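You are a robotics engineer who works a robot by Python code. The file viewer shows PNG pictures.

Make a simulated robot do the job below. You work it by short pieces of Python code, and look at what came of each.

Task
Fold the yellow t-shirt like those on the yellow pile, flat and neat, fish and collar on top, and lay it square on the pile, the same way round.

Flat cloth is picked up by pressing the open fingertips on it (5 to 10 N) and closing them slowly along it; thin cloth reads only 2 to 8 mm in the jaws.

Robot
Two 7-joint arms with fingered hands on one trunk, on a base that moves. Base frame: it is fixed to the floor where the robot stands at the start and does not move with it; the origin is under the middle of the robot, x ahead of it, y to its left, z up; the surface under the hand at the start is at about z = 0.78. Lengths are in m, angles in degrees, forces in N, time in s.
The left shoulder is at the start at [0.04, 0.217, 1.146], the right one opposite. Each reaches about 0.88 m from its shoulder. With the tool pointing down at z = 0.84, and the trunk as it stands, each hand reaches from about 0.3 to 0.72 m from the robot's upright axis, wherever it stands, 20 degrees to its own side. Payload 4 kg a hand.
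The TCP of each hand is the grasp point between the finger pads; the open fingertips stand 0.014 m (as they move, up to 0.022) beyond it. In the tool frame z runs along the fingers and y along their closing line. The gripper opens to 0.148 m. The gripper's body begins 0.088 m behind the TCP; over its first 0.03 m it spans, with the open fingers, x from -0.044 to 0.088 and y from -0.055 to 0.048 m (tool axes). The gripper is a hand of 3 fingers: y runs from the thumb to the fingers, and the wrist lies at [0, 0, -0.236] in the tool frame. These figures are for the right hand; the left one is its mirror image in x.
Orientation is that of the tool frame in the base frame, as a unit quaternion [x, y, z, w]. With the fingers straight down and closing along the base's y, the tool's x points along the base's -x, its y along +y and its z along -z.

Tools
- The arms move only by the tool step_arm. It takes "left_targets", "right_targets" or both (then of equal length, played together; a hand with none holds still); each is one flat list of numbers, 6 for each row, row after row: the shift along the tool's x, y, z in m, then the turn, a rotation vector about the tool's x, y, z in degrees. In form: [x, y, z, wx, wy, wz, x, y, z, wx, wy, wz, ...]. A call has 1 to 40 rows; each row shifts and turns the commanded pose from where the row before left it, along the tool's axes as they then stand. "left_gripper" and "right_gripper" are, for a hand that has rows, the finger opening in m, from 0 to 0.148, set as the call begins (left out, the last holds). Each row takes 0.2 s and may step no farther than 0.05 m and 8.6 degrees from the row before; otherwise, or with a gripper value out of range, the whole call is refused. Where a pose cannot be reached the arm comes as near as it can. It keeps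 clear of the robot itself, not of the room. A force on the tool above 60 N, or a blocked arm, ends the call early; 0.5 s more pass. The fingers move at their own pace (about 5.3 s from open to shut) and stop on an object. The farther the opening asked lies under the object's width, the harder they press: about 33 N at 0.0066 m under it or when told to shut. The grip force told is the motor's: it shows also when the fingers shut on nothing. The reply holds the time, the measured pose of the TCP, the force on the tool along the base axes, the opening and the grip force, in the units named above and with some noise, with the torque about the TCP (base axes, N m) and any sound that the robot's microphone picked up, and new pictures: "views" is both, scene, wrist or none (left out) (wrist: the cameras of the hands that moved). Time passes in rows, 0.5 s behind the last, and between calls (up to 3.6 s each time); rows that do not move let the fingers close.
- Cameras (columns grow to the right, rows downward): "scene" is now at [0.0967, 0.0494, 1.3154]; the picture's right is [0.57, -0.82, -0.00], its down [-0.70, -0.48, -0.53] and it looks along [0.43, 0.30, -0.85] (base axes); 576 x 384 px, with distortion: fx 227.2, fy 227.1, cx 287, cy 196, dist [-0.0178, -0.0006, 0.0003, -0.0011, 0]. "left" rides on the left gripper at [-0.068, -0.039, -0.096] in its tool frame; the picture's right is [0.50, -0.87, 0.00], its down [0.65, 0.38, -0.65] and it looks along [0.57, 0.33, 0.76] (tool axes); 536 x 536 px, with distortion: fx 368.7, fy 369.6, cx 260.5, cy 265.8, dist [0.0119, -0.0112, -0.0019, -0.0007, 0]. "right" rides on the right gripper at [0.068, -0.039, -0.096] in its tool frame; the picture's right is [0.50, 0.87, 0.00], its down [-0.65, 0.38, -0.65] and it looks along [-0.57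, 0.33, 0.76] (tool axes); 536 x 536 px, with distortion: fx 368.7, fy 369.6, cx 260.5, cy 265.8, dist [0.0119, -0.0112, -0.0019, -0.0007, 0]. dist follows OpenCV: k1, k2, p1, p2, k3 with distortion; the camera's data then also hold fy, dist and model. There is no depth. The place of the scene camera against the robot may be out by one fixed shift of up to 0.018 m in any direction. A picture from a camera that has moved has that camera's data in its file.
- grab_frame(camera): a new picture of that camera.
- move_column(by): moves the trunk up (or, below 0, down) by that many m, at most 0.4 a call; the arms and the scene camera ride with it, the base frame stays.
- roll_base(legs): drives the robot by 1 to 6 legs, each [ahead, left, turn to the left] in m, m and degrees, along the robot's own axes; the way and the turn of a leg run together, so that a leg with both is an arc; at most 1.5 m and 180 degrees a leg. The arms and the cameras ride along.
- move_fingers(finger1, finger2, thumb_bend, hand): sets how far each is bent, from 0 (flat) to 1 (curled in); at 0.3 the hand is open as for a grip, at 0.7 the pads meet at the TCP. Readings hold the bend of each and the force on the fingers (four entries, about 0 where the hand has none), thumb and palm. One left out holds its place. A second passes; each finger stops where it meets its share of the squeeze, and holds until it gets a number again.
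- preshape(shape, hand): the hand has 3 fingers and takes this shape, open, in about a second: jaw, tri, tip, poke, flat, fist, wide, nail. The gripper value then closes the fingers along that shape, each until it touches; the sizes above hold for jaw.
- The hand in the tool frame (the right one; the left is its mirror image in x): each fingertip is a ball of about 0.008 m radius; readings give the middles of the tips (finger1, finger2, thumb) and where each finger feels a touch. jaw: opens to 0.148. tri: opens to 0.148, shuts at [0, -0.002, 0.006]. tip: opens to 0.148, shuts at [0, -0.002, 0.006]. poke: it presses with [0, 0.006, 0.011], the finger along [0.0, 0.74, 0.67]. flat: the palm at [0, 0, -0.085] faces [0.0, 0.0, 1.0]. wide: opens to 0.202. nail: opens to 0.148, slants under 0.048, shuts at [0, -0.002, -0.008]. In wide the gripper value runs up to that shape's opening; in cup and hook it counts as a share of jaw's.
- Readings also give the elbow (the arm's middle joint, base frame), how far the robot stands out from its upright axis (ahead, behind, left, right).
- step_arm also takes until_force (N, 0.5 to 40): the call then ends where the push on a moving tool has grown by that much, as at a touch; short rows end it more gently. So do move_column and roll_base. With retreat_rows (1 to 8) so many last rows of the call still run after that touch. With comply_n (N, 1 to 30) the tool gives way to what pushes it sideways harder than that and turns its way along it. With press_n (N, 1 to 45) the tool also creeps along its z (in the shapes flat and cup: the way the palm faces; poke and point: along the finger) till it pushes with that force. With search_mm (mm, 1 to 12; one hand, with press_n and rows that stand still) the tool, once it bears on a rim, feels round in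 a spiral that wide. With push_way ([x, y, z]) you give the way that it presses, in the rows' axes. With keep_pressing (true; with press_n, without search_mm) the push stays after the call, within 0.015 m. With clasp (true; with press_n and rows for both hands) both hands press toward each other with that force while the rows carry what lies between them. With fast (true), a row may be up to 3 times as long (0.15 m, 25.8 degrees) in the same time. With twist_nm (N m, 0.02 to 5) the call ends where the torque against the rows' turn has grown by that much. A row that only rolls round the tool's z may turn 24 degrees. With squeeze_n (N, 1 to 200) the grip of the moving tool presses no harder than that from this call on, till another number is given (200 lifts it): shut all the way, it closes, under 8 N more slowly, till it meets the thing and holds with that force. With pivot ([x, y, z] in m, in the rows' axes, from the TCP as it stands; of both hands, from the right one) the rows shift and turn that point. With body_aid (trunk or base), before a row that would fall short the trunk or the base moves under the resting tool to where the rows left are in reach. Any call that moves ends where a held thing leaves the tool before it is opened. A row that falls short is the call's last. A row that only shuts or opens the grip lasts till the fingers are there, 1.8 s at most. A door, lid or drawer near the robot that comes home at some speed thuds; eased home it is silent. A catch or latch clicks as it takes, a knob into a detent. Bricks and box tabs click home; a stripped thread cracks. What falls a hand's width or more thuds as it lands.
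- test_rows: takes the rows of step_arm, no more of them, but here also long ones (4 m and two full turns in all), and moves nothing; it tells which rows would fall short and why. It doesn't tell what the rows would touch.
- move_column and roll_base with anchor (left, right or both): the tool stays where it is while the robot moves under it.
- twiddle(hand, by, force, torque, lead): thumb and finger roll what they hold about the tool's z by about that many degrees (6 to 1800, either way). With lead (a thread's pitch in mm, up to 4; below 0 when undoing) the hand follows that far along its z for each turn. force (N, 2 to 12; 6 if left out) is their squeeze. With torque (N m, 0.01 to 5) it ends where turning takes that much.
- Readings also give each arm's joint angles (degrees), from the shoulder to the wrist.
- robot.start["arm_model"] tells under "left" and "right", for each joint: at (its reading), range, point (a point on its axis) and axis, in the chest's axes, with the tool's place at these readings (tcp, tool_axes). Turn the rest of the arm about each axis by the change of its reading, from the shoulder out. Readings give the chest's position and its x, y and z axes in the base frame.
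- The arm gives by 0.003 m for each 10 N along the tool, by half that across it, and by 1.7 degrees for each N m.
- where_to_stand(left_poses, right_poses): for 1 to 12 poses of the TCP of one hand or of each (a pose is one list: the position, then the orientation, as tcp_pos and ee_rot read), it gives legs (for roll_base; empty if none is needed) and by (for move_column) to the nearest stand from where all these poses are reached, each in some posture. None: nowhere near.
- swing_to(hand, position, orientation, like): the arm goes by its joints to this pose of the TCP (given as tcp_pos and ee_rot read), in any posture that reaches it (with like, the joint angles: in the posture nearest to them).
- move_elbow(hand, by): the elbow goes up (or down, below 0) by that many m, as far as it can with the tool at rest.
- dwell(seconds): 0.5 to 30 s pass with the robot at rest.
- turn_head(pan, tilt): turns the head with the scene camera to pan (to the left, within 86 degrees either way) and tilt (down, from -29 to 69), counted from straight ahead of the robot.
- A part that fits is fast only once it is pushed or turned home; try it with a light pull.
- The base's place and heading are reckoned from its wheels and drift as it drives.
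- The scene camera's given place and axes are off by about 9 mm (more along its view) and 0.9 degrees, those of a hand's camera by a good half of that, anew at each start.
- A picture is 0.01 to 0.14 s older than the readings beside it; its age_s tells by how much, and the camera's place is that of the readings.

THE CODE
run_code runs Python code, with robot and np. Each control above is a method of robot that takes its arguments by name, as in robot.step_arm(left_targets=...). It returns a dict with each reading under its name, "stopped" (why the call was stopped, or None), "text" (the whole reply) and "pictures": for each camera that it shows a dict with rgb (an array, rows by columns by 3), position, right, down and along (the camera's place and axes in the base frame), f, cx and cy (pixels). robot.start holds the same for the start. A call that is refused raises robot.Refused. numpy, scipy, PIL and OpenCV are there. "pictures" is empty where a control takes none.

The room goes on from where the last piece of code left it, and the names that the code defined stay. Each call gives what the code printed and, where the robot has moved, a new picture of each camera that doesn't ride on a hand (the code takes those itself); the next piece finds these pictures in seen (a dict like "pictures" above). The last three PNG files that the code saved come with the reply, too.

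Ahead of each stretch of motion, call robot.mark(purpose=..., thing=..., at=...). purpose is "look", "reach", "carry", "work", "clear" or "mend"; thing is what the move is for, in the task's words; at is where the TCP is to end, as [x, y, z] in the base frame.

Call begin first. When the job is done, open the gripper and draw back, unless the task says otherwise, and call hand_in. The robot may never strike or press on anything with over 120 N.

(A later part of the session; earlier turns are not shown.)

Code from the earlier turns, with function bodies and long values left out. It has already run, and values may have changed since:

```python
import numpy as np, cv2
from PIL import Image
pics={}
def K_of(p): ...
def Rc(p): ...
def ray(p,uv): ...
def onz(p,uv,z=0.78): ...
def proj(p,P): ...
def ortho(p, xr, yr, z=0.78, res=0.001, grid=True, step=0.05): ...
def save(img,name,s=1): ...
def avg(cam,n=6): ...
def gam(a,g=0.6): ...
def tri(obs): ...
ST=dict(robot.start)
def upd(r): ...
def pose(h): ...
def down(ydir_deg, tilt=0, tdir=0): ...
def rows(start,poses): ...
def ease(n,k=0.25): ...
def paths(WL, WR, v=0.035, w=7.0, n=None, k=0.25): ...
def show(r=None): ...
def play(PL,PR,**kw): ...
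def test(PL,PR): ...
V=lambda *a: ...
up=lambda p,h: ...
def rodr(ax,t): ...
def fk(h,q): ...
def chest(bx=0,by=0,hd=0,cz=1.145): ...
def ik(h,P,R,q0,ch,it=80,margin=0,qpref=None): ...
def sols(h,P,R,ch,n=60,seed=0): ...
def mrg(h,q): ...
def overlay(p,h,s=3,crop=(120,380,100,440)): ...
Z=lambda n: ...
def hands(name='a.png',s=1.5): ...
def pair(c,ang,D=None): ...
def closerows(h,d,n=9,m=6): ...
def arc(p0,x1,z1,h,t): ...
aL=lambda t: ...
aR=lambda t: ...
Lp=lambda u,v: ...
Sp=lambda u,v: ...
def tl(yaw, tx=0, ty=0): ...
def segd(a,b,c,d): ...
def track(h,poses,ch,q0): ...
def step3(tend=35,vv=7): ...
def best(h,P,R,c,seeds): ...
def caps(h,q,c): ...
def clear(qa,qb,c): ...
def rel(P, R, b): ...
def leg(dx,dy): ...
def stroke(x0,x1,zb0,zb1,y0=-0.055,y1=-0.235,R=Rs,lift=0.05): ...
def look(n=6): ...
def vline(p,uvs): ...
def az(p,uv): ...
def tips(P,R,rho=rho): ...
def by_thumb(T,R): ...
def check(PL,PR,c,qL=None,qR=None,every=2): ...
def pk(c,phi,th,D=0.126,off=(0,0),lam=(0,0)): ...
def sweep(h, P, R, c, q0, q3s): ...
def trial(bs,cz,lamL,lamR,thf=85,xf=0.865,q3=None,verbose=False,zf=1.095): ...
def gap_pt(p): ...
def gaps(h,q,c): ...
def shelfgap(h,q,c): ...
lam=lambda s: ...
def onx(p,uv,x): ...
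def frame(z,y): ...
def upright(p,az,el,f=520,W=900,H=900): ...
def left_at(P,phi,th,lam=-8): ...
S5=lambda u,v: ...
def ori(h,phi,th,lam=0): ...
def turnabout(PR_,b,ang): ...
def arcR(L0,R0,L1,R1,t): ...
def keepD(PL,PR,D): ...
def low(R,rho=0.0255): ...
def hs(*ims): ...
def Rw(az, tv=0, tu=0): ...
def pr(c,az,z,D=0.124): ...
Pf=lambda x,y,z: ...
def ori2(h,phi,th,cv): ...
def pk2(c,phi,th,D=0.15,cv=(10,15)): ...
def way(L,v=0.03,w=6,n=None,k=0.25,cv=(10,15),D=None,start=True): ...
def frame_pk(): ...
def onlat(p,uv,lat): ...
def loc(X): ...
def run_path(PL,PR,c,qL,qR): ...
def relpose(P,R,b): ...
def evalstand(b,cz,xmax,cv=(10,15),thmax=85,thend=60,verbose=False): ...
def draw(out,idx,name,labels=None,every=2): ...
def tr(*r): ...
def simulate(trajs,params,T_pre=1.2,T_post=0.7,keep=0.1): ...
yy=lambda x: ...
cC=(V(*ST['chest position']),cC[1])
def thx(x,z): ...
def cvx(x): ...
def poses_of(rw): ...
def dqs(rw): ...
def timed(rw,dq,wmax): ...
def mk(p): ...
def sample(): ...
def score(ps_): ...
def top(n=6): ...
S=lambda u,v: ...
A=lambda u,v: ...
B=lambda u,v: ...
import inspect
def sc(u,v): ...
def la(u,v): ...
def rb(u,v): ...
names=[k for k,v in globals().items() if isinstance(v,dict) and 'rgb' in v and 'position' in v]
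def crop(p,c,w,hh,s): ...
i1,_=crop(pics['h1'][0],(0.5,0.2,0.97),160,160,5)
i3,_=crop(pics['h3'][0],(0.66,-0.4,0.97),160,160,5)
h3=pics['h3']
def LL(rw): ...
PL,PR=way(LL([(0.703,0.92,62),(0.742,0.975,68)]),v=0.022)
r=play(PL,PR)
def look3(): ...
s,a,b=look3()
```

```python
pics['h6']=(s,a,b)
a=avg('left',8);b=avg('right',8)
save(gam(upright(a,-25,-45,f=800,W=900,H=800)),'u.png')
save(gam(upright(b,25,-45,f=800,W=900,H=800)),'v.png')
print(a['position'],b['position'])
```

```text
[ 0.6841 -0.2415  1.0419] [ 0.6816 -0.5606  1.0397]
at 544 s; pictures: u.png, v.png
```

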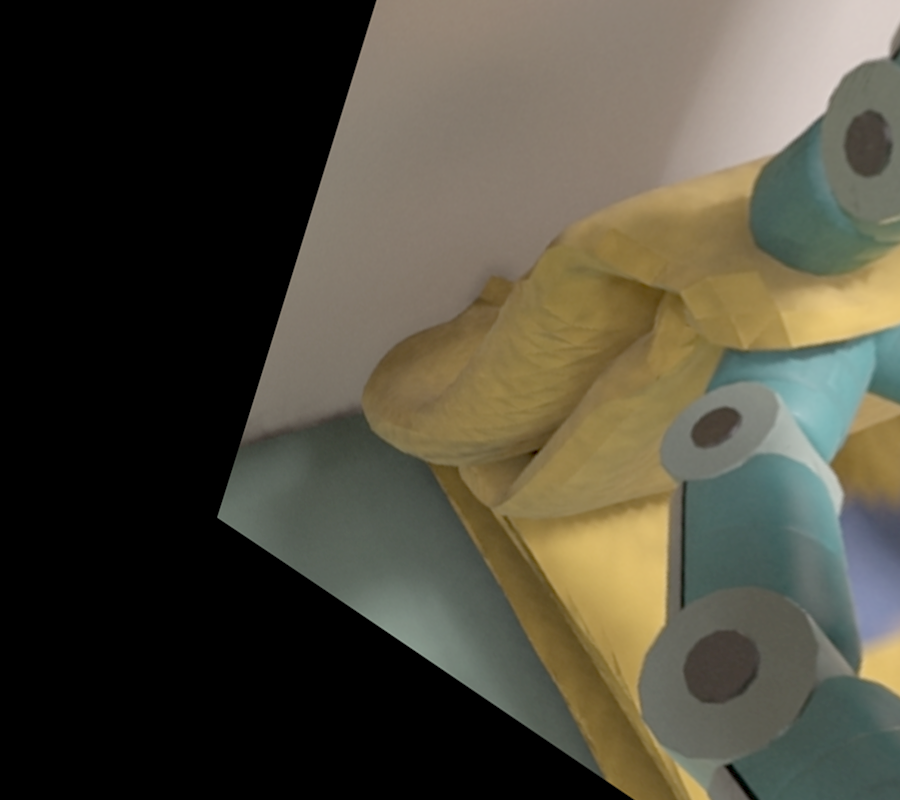

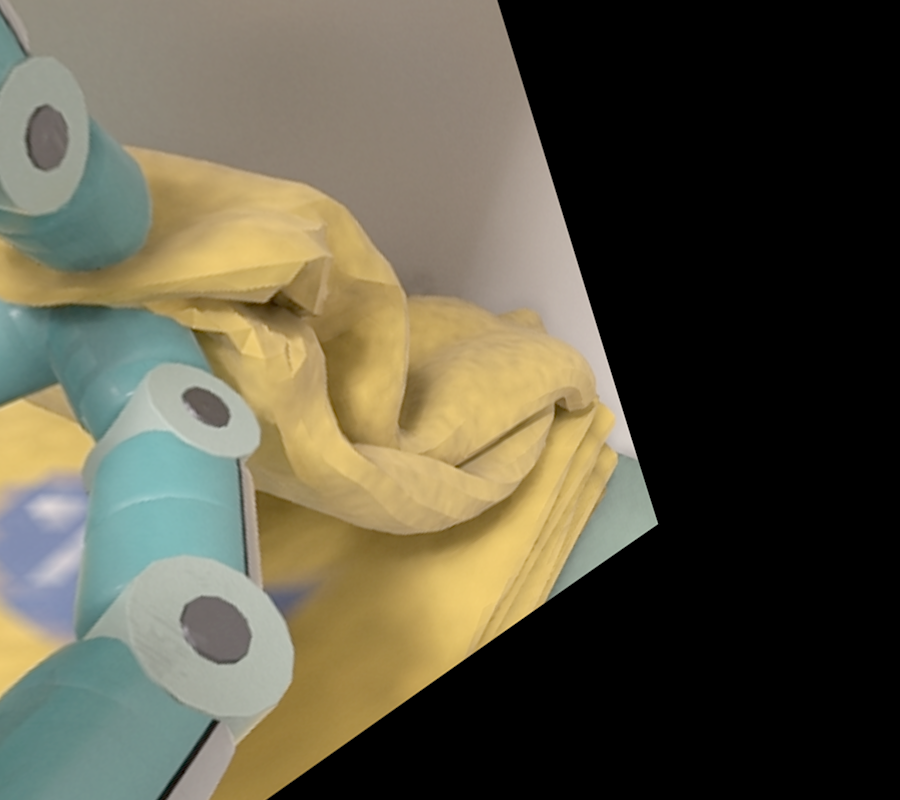

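```python
def uray(p,az,el,f,W,H,uv):
    a_=V(np.cos(np.radians(el))*np.cos(np.radians(az)),np.cos(np.radians(el))*np.sin(np.radians(az)),np.sin(np.radians(el)))
    rt=np.cross(a_,[0,0,1]);rt/=np.linalg.norm(rt);dn=np.cross(a_,rt)
    d=a_+(uv[0]-W/2)/f*rt+(uv[1]-H/2)/f*dn
    return np.array(p['position']),d/np.linalg.norm(d)
def on_(o,d,i,val): return (o+d*(val-o[i])/d[i]).round(3)
print('right')
for nm,uv in dict(edge0=(325,262),e1=(405,300),e2=(400,440),belly=(420,532),up=(520,480),hemtop=(555,410),curl=(595,385),tip=(570,405),neck=(528,312),pilecorner=(612,415),pilec2=(617,455)).items():
    o,d=uray(b,25,-45,800,900,800,uv); print(nm,on_(o,d,1,-0.50),on_(o,d,1,-0.51),on_(o,d,2,0.835),on_(o,d,2,0.87))
print('left')
for nm,uv in dict(e0=(660,285),e1=(530,450),hem=(497,512),hem2=(462,470),bulb_b=(430,460),bulb_l=(365,400),bulb_t=(410,335),neck=(495,285)).items():
    o,d=uray(a,-25,-45,800,900,800,uv); print(nm,on_(o,d,1,-0.30),on_(o,d,1,-0.285),on_(o,d,2,0.835),on_(o,d,2,0.87))
def sc(u,v,o=(223,132),k=8): return (o[0]+(u+0.5)/k-0.5,o[1]+(v+0.5)/k-0.5)
for uv in[(222,492),(290,548),(420,555),(600,535),(720,500),(760,460)]:
    print(uv,[onx(s,sc(*uv),x).round(3) for x in (0.80,0.83,0.86,0.89)])
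```

```text
right
edge0 [ 0.766 -0.5    0.968] [ 0.752 -0.51   0.98 ] [ 0.921 -0.388  0.835] [ 0.88  -0.418  0.87 ]
e1 [ 0.791 -0.5    0.943] [ 0.773 -0.51   0.959] [ 0.912 -0.433  0.835] [ 0.873 -0.454  0.87 ]
e2 [ 0.785 -0.5    0.908] [ 0.768 -0.51   0.929] [ 0.842 -0.467  0.835] [ 0.815 -0.483  0.87 ]
belly [ 0.793 -0.5    0.864] [ 0.774 -0.51   0.893] [ 0.811 -0.49   0.835] [ 0.789 -0.502  0.87 ]
up [ 0.878 -0.5    0.791] [ 0.845 -0.51   0.832] [ 0.843 -0.511  0.835] [ 0.816 -0.519  0.87 ]
hemtop [ 0.918 -0.5    0.793] [ 0.879 -0.51   0.834] [ 0.878 -0.51   0.835] [ 0.845 -0.519  0.87 ]
curl [ 0.997 -0.5    0.74 ] [ 0.945 -0.51   0.789] [ 0.897 -0.519  0.835] [ 0.86  -0.526  0.87 ]
tip [ 0.945 -0.5    0.772] [ 0.902 -0.51   0.816] [ 0.883 -0.514  0.835] [ 0.849 -0.522  0.87 ]
neck [ 0.869 -0.5    0.883] [ 0.838 -0.51   0.909] [ 0.926 -0.481  0.835] [ 0.885 -0.495  0.87 ]
pilecorner [ 1.076 -0.5    0.642] [ 1.011 -0.51   0.707] [ 0.885 -0.529  0.835] [ 0.85  -0.535  0.87 ]
pilec2 [ 1.148 -0.5    0.526] [ 1.071 -0.51   0.611] [ 0.867 -0.536  0.835] [ 0.835 -0.541  0.87 ]
left
e0 [ 0.747 -0.3    0.981] [ 0.731 -0.285  0.996] [ 0.897 -0.44   0.835] [ 0.861 -0.406  0.87 ]
e1 [ 0.772 -0.3    0.923] [ 0.75  -0.285  0.954] [ 0.838 -0.344  0.835] [ 0.812 -0.326  0.87 ]
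hem [ 0.783 -0.3    0.89 ] [ 0.758 -0.285  0.929] [ 0.819 -0.321  0.835] [ 0.796 -0.308  0.87 ]
hem2 [ 0.802 -0.3    0.885] [ 0.772 -0.285  0.925] [ 0.84  -0.319  0.835] [ 0.813 -0.305  0.87 ]
bulb_b [ 0.823 -0.3    0.867] [ 0.788 -0.285  0.912] [ 0.848 -0.311  0.835] [ 0.821 -0.299  0.87 ]
bulb_l [ 0.882 -0.3    0.838] [ 0.831 -0.285  0.89 ] [ 0.885 -0.301  0.835] [ 0.851 -0.291  0.87 ]
bulb_t [ 0.834 -0.3    0.905] [ 0.796 -0.285  0.94 ] [ 0.912 -0.33   0.835] [ 0.873 -0.315  0.87 ]
neck [ 0.79  -0.3    0.952] [ 0.763 -0.285  0.975] [ 0.926 -0.376  0.835] [ 0.885 -0.353  0.87 ]
(222, 492) [array([ 0.8  , -0.296,  0.888]), array([ 0.83 , -0.295,  0.874]), array([ 0.86 , -0.294,  0.859]), array([ 0.89 , -0.293,  0.844])]
(290, 548) [array([ 0.8  , -0.32 ,  0.862]), array([ 0.83 , -0.321,  0.846]), array([ 0.86 , -0.321,  0.83 ]), array([ 0.89 , -0.321,  0.814])]
(420, 555) [array([ 0.8  , -0.372,  0.854]), array([ 0.83 , -0.375,  0.838]), array([ 0.86 , -0.377,  0.822]), array([ 0.89 , -0.38 ,  0.806])]
(600, 535) [array([ 0.8  , -0.446,  0.858]), array([ 0.83 , -0.452,  0.842]), array([ 0.86 , -0.458,  0.826]), array([ 0.89 , -0.464,  0.81 ])]
(720, 500) [array([ 0.8  , -0.495,  0.87 ]), array([ 0.83 , -0.504,  0.855]), array([ 0.86 , -0.512,  0.839]), array([ 0.89 , -0.52 ,  0.824])]
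(760, 460) [array([ 0.8  , -0.511,  0.887]), array([ 0.83 , -0.52 ,  0.873]), array([ 0.86 , -0.529,  0.858]), array([ 0.89 , -0.538,  0.843])]
at 544 s; pictures: none, as the robot has not moved
```

```python
oa=ortho(a,(0.63,0.95),(-0.57,-0.25),z=0.832,res=0.0005,step=0.02)
ob=ortho(b,(0.63,0.95),(-0.57,-0.25),z=0.832,res=0.0005,step=0.02)
os_=ortho(s,(0.63,0.95),(-0.57,-0.25),z=0.832,res=0.0005,step=0.02)
save(gam(np.hstack([oa,ob,os_])),'o.png')
def sc0(u,v): return sc(u,v)
print('pile eye',tri([(b,rb(1330,440)),(s,sc(436,627))]))
print('pile tail',tri([(a,la(297,556)),(s,sc(675,648))]))
print('pile fin',tri([(b,rb(1477,310)),(s,sc(533,583))]))
```

```text
pile eye (array([ 0.77250452, -0.37663033,  0.83459551]), [array([-2.7, -0.5]), array([0.4, 0.5])])
pile tail (array([ 0.73496923, -0.4623498 ,  0.84041638]), [array([ 2. , -0.1]), array([-0.3,  0.4])])
pile fin (array([ 0.80836354, -0.43948052,  0.8143247 ]), [array([-38.8,   1.9]), array([5.8, 4.4])])
at 544 s; pictures: o.png
```

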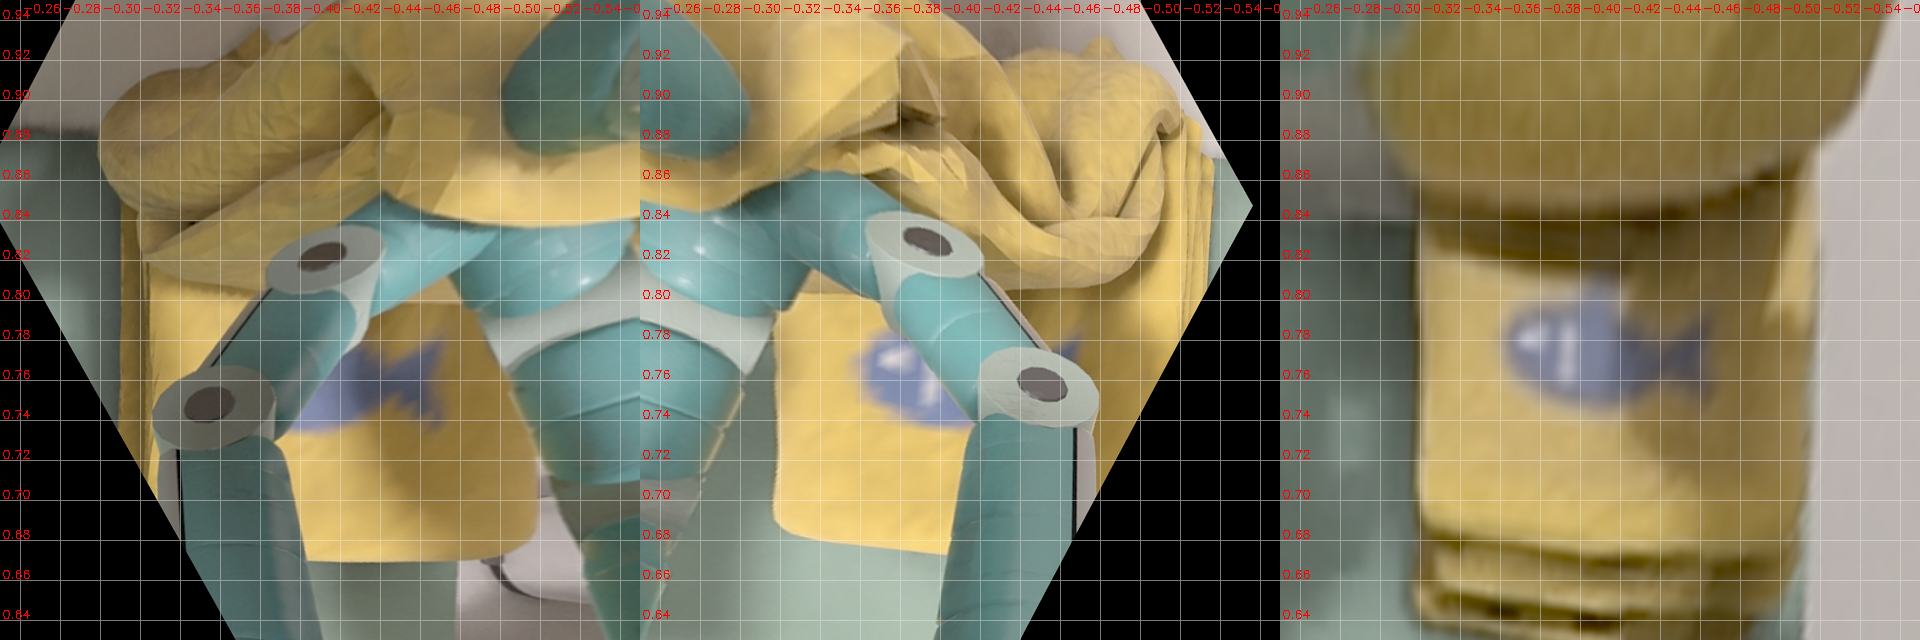

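```python
ims=[gam(ortho(pics[k][0],(0.58,0.80),(-0.60,-0.25),z=0.79,res=0.0007,step=0.05)) for k in('h3','h4','h5','h6')]
save(np.vstack([np.hstack(ims[:2]),np.hstack(ims[2:])]),'o.png',1.5)
o1=gam(ortho(pics['h5'][2],(0.62,0.95),(-0.62,-0.40),z=0.78,res=0.0005,step=0.02))
o2=gam(ortho(pics['h6'][2],(0.62,0.95),(-0.62,-0.40),z=0.78,res=0.0005,step=0.02))
o3=gam(ortho(pics['h3'][2],(0.62,0.95),(-0.57,-0.27),z=0.835,res=0.0005,step=0.02))
save(np.hstack([o1,o2,o3]),'p.png')
```

```text
at 544 s; pictures: o.png, p.png
```

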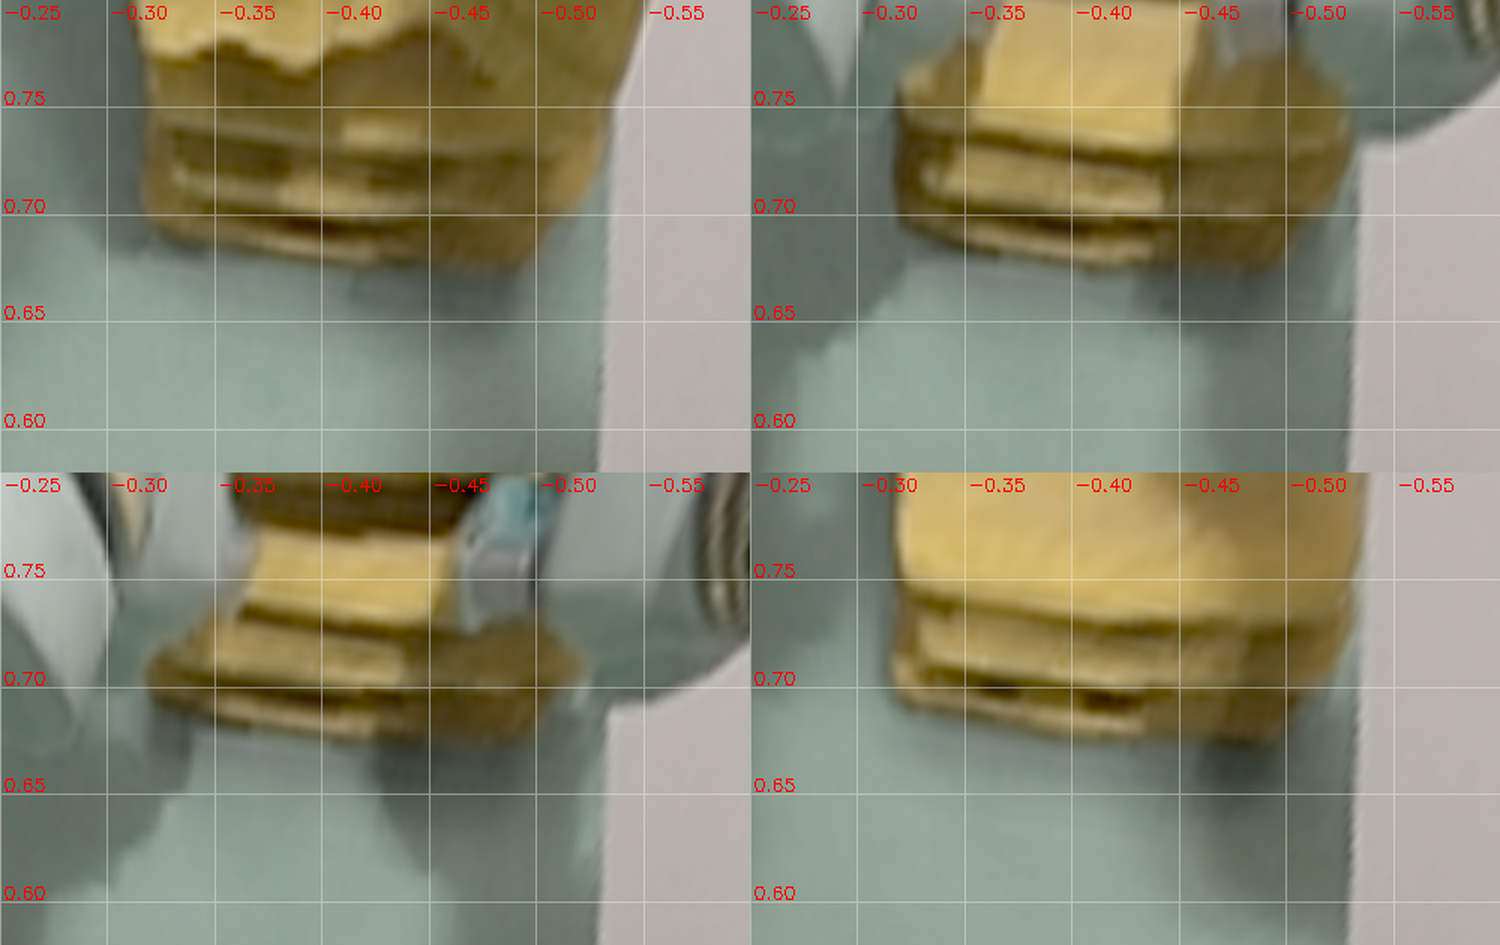

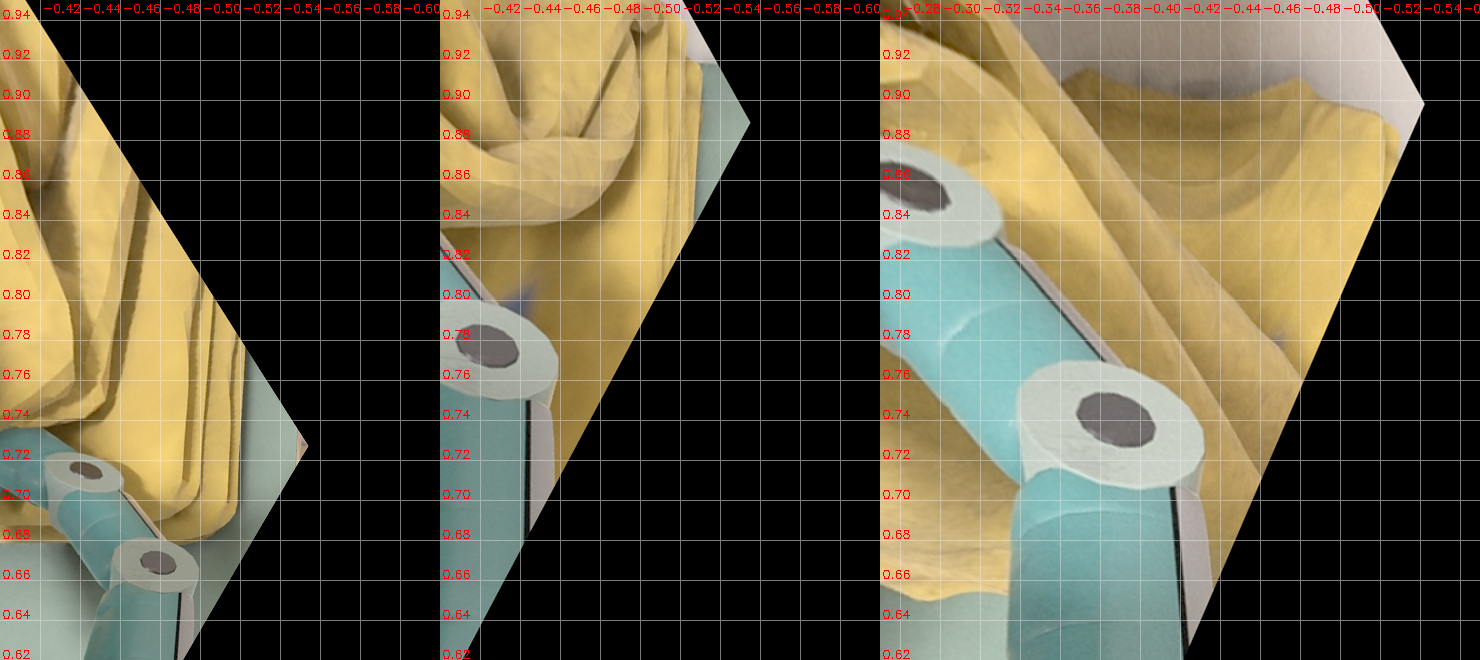

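```python
s5,a5,b5=pics['h5']
for nm,uv,zs in[('hemL0',(316,280),(0.85,0.86)),('hemL1',(355,180),(0.845,0.855)),('hemL2',(425,60),(0.84,0.85)),('topL0',(352,275),(0.86,0.87)),('topL1',(400,160),(0.855,0.865)),('topL2',(455,2),(0.85,0.865)),('pileL',(448,3),(0.83,0.832))]:
    print(nm,[onz(a5,[la(*uv)],z)[0].round(3) for z in zs])
for nm,uv,zs in[('hemR0',(1292,240),(0.85,0.86)),('hemR1',(1245,100),(0.845,0.855)),('hemR2',(1205,2),(0.84,0.85)),('topR0',(1255,235),(0.86,0.87)),('topR1',(1160,122),(0.87,0.88)),('topR2',(1030,10),(0.88,0.89)),('pileR',(1432,245),(0.825,0.832)),('pileR',(1310,2),(0.825,0.832))]:
    print(nm,[onz(b5,[rb(*uv)],z)[0].round(3) for z in zs])
oa=ortho(a5,(0.63,0.90),(-0.55,-0.27),z=0.855,res=0.0005,step=0.02)
ob=ortho(b5,(0.63,0.90),(-0.55,-0.27),z=0.855,res=0.0005,step=0.02)
os_=ortho(s5,(0.63,0.95),(-0.55,-0.27),z=0.865,res=0.0005,step=0.02)[100:]
save(gam(np.hstack([oa[:540],ob[:540],os_[:540]])),'o.png')
```

```text
hemL0 [array([ 0.704, -0.304,  0.85 ]), array([ 0.697, -0.297,  0.86 ])]
hemL1 [array([ 0.735, -0.304,  0.845]), array([ 0.725, -0.298,  0.855])]
hemL2 [array([ 0.789, -0.309,  0.84 ]), array([ 0.775, -0.302,  0.85 ])]
topL0 [array([ 0.704, -0.305,  0.86 ]), array([ 0.697, -0.297,  0.87 ])]
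topL1 [array([ 0.741, -0.306,  0.855]), array([ 0.73 , -0.298,  0.865])]
topL2 [array([ 0.799, -0.302,  0.85 ]), array([ 0.773, -0.292,  0.865])]
pileL [array([ 0.829, -0.313,  0.83 ]), array([ 0.826, -0.312,  0.832])]
hemR0 [array([ 0.701, -0.5  ,  0.85 ]), array([ 0.694, -0.507,  0.86 ])]
hemR1 [array([ 0.74 , -0.503,  0.845]), array([ 0.729, -0.509,  0.855])]
hemR2 [array([ 0.777, -0.503,  0.84 ]), array([ 0.762, -0.509,  0.85 ])]
topR0 [array([ 0.701, -0.5  ,  0.86 ]), array([ 0.693, -0.508,  0.87 ])]
topR1 [array([ 0.73 , -0.499,  0.87 ]), array([ 0.717, -0.509,  0.88 ])]
topR2 [array([ 0.782, -0.486,  0.88 ]), array([ 0.757, -0.499,  0.89 ])]
pileR [array([ 0.69 , -0.513,  0.825]), array([ 0.687, -0.516,  0.832])]
pileR [array([ 0.76 , -0.519,  0.825]), array([ 0.752, -0.521,  0.832])]
at 544 s; pictures: o.png
```

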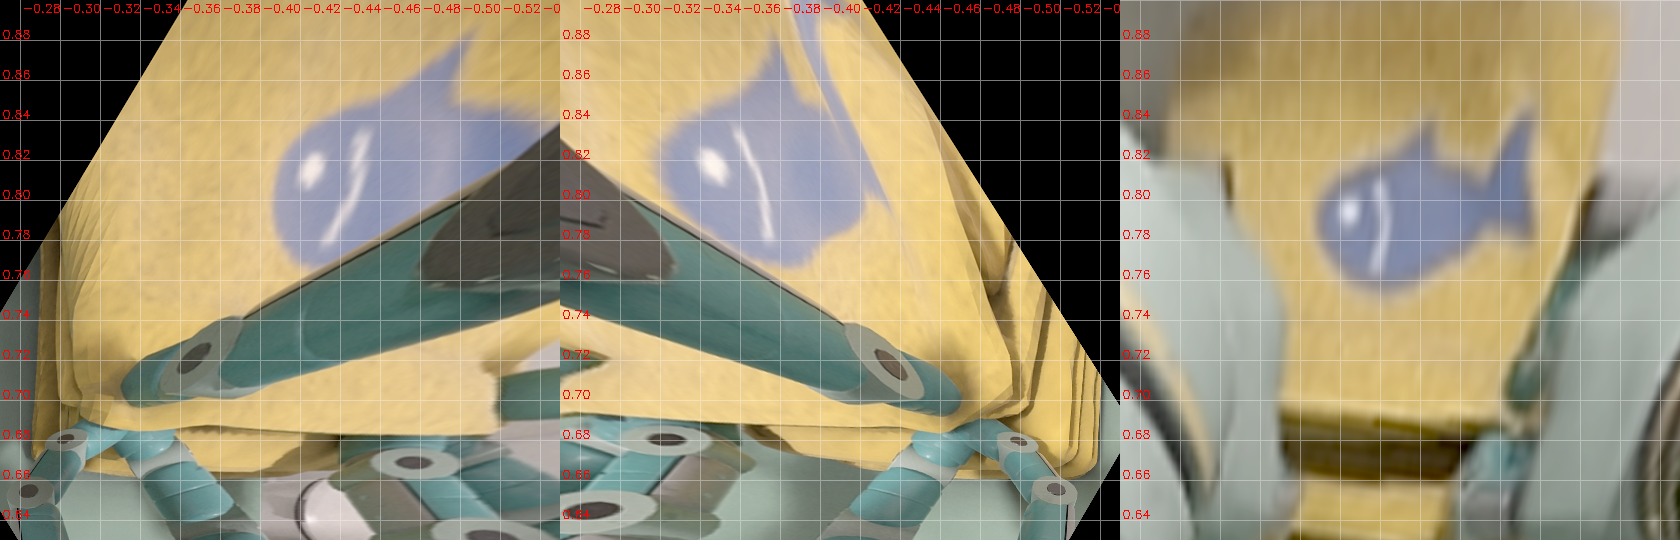

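```python
L=[((0.738,-0.424,0.972),-3.5,67.5,(10,15)),((0.703,-0.422,0.922),-3.5,62,(10,15.6)),((0.684,-0.415,0.861),-2.5,58,(10,16))]
PL,PR=way(L,v=0.018)
print(len(PL)); test(PL,PR)
check(PL,PR,cC,ST['left_joint angles'],ST['right_joint angles'],3)
robot.mark(purpose='carry',thing='yellow t-shirt',at=[0.684,-0.415,0.861])
r=play(PL,PR); show(r)
s,a,b=look3(); pics['h7']=(s,a,b)
```

```text
11
every row is in reach
0 [ 0.741 -0.408  0.975] e 0.000 0.000 shelf 0.132 0.115 arm 0.057 [103  19 -96  88  58 -74 -76] [  95   34  -83   90 -150   56   45]
3 [ 0.726 -0.424  0.958] e 0.000 0.000 shelf 0.142 0.132 arm 0.058 [103  18 -96  89  60 -74 -76] [  95   37  -84   94 -150   59   46]
6 [ 0.698 -0.421  0.909] e 0.000 0.000 shelf 0.182 0.169 arm 0.058 [100  19 -98  96  61 -79 -69] [  91   40  -85  100 -152   60   48]
9 [ 0.685 -0.416  0.868] e 0.000 0.000 shelf 0.213 0.198 arm 0.058 [ 97  20 -99  99  60 -80 -66] [  88   40  -86  102 -153   60   50]
10 [ 0.684 -0.415  0.861] e 0.000 0.000 shelf 0.218 0.202 arm 0.058 [ 97  20 -99  99  59 -81 -65] [  87   40  -86  102 -153   59   50]
stopped: None t 547.4
left [0.6866, -0.3424, 0.8608] z-axis [ 0.83 -0.21 -0.52] F [-1.7, -2.2, 2.6] open 0.0092 grip 32.9 q [97.2, 20.1, -98.9, 100.2, 59.7, -82.2, -64.5] elb [0.431, -0.021, 1.02]
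right [0.6806, -0.4887, 0.861] z-axis [ 0.82  0.24 -0.51] F [0.0, 0.2, 2.0] open 0.0082 grip 32.6 q [87.3, 41.2, -85.2, 103.7, -153.6, 60.6, 49.8] elb [0.306, -0.761, 0.969]
base [0.0134, -0.2952, -5.3] chest [0.0172, -0.2989, 0.9797]
   left joints allow a turn about the tool's z of : [140.0, -300.0]
   right joints allow a turn about the tool's z of : [150.0, -280.0]
crop origin (223, 133)
at 547 s; pictures: scene, s.png, a.png
```

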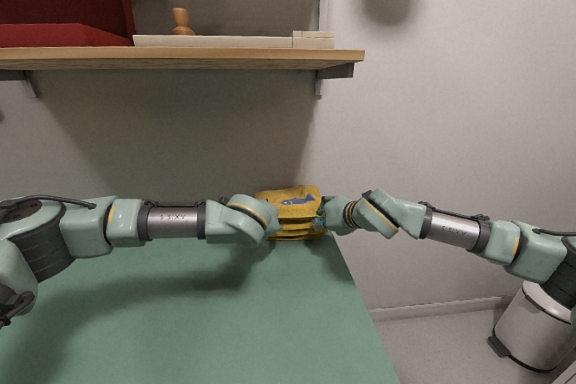

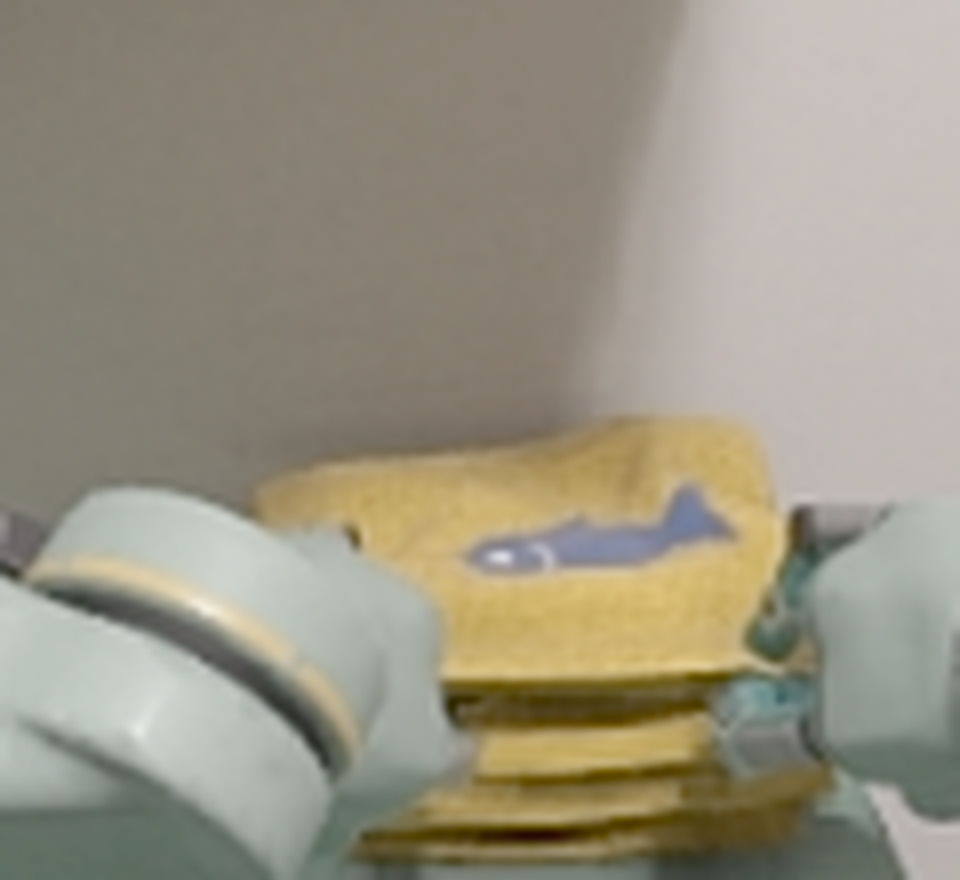

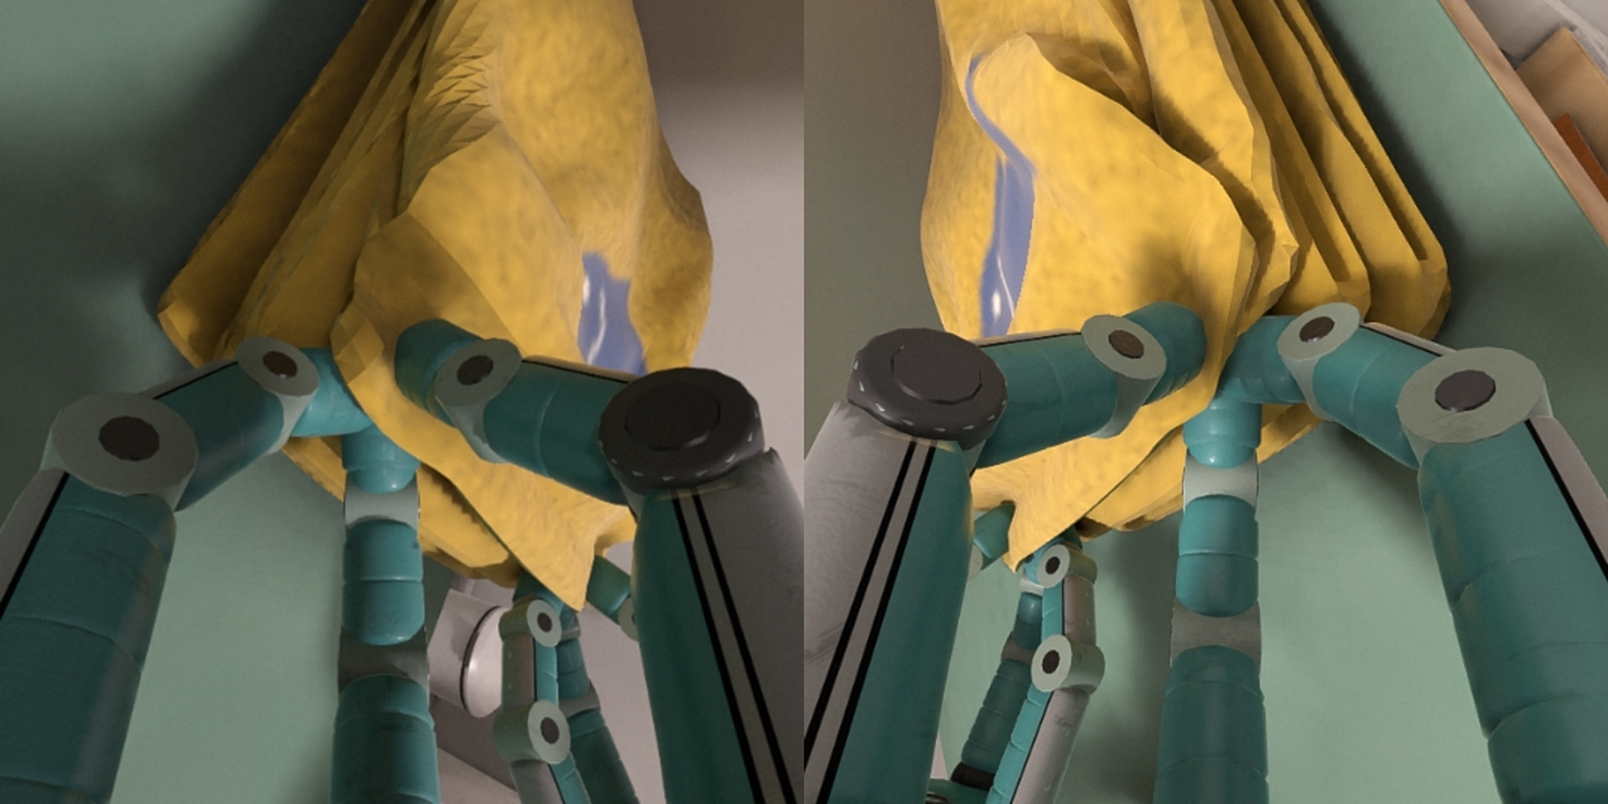

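```python
print(ST['trunk travel left (down, up)'])
qL=qR=None
for dz in np.arange(0,0.41,0.05):
    c=(cC[0]+V(0,0,dz),cC[1]); print('dz',round(dz,2),end=' ')
    qL,qR=check([pose('left')],[pose('right')],c,qL,qR)
print([ (j['range']) for j in robot.start['arm_model']['left']['joints']] if 'joints' in robot.start['arm_model']['left'] else robot.start['arm_model']['left'].keys())
print([ (j['range']) for j in robot.start['arm_model']['right']['joints']] if 'joints' in robot.start['arm_model']['right'] else '')
```

```text
[-0.149, 0.356]
dz 0.0 0 [ 0.684 -0.416  0.861] e 0.000 0.000 shelf 0.219 0.201 arm 0.059 [ 97  20 -99  99  59 -81 -65] [  87   40  -85  102 -153   60   49]
dz 0.05 0 [ 0.684 -0.416  0.861] e 0.000 0.000 shelf 0.219 0.201 arm 0.059 [  91   20 -101   98   52  -80  -63] [  81   40  -86  102 -159   57   53]
dz 0.1 0 [ 0.684 -0.416  0.861] e 0.000 0.005 shelf 0.214 0.196 arm 0.060 [  86   19 -103   96   45  -78  -61] [  73   39  -82   99 -162   53   51]
dz 0.15 0 [ 0.684 -0.416  0.861] e 0.000 0.014 shelf 0.208 0.190 arm 0.064 [  81   18 -104   93   39  -75  -59] [  61   37  -71   94 -162   51   41]
dz 0.2 0 [ 0.684 -0.416  0.861] e 0.000 0.029 shelf 0.204 0.200 arm 0.081 [  76   17 -106   88   32  -71  -58] [  42   31  -47   89 -162   53   19]
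dz 0.25 0 [ 0.684 -0.416  0.861] e 0.000 0.026 shelf 0.201 0.206 arm 0.077 [  71   15 -108   82   25  -67  -56] [  32   22  -33   83 -162   50    3]
dz 0.3 0 [ 0.684 -0.416  0.861] e 0.000 0.010 shelf 0.199 0.201 arm 0.063 [  66   12 -109   73   18  -61  -54] [  29   16  -28   75 -162   41   -3]
dz 0.35 0 [ 0.684 -0.416  0.861] e 0.000 0.000 shelf 0.199 0.201 arm 0.059 [  61    8 -110   63   10  -55  -52] [  27   12  -27   66 -162   33   -4]
dz 0.4 0 [ 0.684 -0.416  0.861] e 0.000 0.000 shelf 0.205 0.201 arm 0.059 [  55    3 -112   48    2  -46  -48] [  30   11  -32   52 -149   19   -8]
dict_keys(['at', 'range', 'point', 'axis', 'slides', 'tcp', 'tool_axes'])
at 547 s; pictures: none, as the robot has not moved
```

```python
robot.mark(purpose='clear',thing='yellow t-shirt',at=[0.645,-0.414,0.861])
r=upd(robot.move_fingers(thumb_bend=0.55,hand='left'))
r=upd(robot.move_fingers(thumb_bend=0.55,hand='right'))
for h in('left','right'): print(h,ST[h+'_bend'],ST[h+'_fingertips'],ST[h+'_contact_force'])
s,a,b=look3()
```

```text
left [0.76, 0.76, 0.55] [[-0.0031, -0.0112, -0.0039], [0.0048, -0.0136, -0.0016], [-0.0006, -0.0352, 0.0062]] [-1.8, -1.6, 2.0]
right [0.76, 0.75, 0.55] [[0.0036, -0.0119, -0.0039], [-0.0049, -0.0116, -0.0024], [-0.0003, -0.0362, 0.0064]] [0.4, -0.2, 1.1]
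crop origin (223, 133)
at 549 s; pictures: scene, s.png, a.png
```

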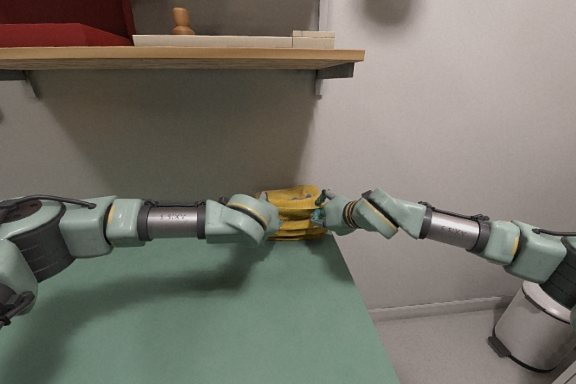

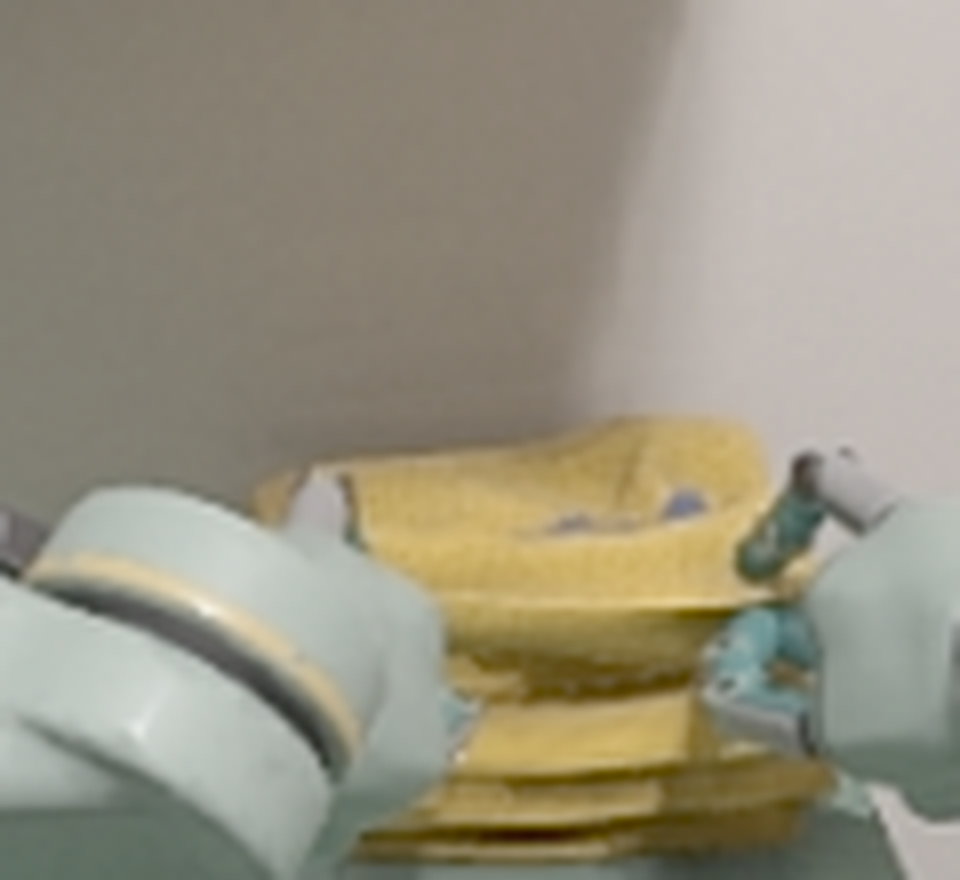

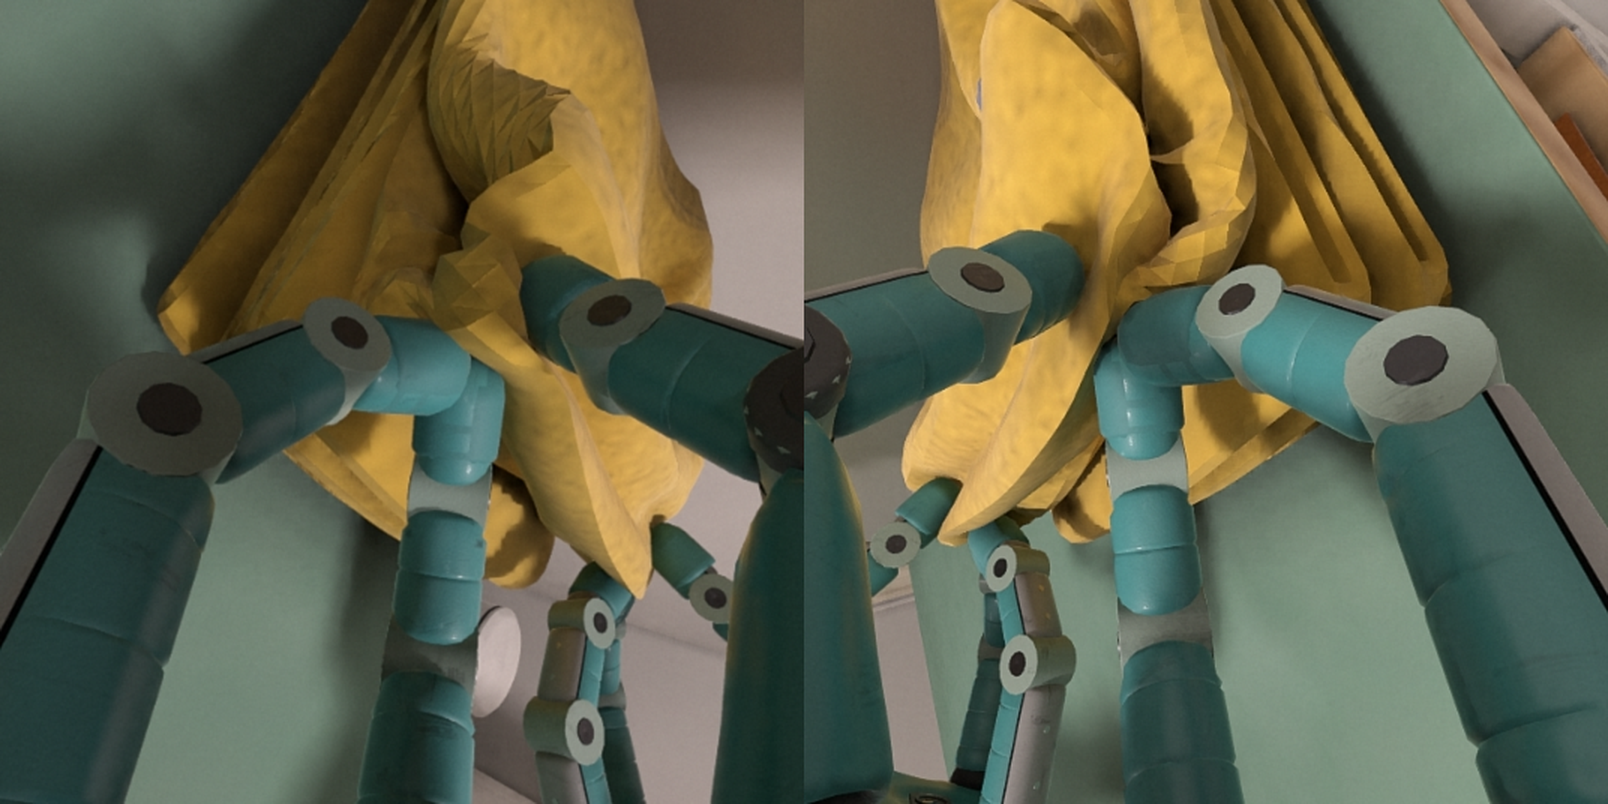

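```python
for h in('left','right'):
    r=upd(robot.move_fingers(finger1=0.68,finger2=0.68,thumb_bend=0.5,hand=h))
for h in('left','right'): print(h,ST[h+'_bend'],ST[h+'_fingertips'],ST[h+'_contact_force'])
s,a,b=look3()
```

```text
left [0.68, 0.68, 0.5] [[-0.0099, 0.0059, 0.0057], [0.0097, 0.0047, 0.006], [0.0, -0.0446, 0.0056]] [-2.1, -1.2, 1.9]
right [0.68, 0.68, 0.5] [[0.0095, 0.0072, 0.0064], [-0.0108, 0.0061, 0.0065], [-0.0007, -0.0455, 0.0061]] [0.2, 0.0, 1.4]
crop origin (223, 133)
at 551 s; pictures: scene, s.png, a.png
```

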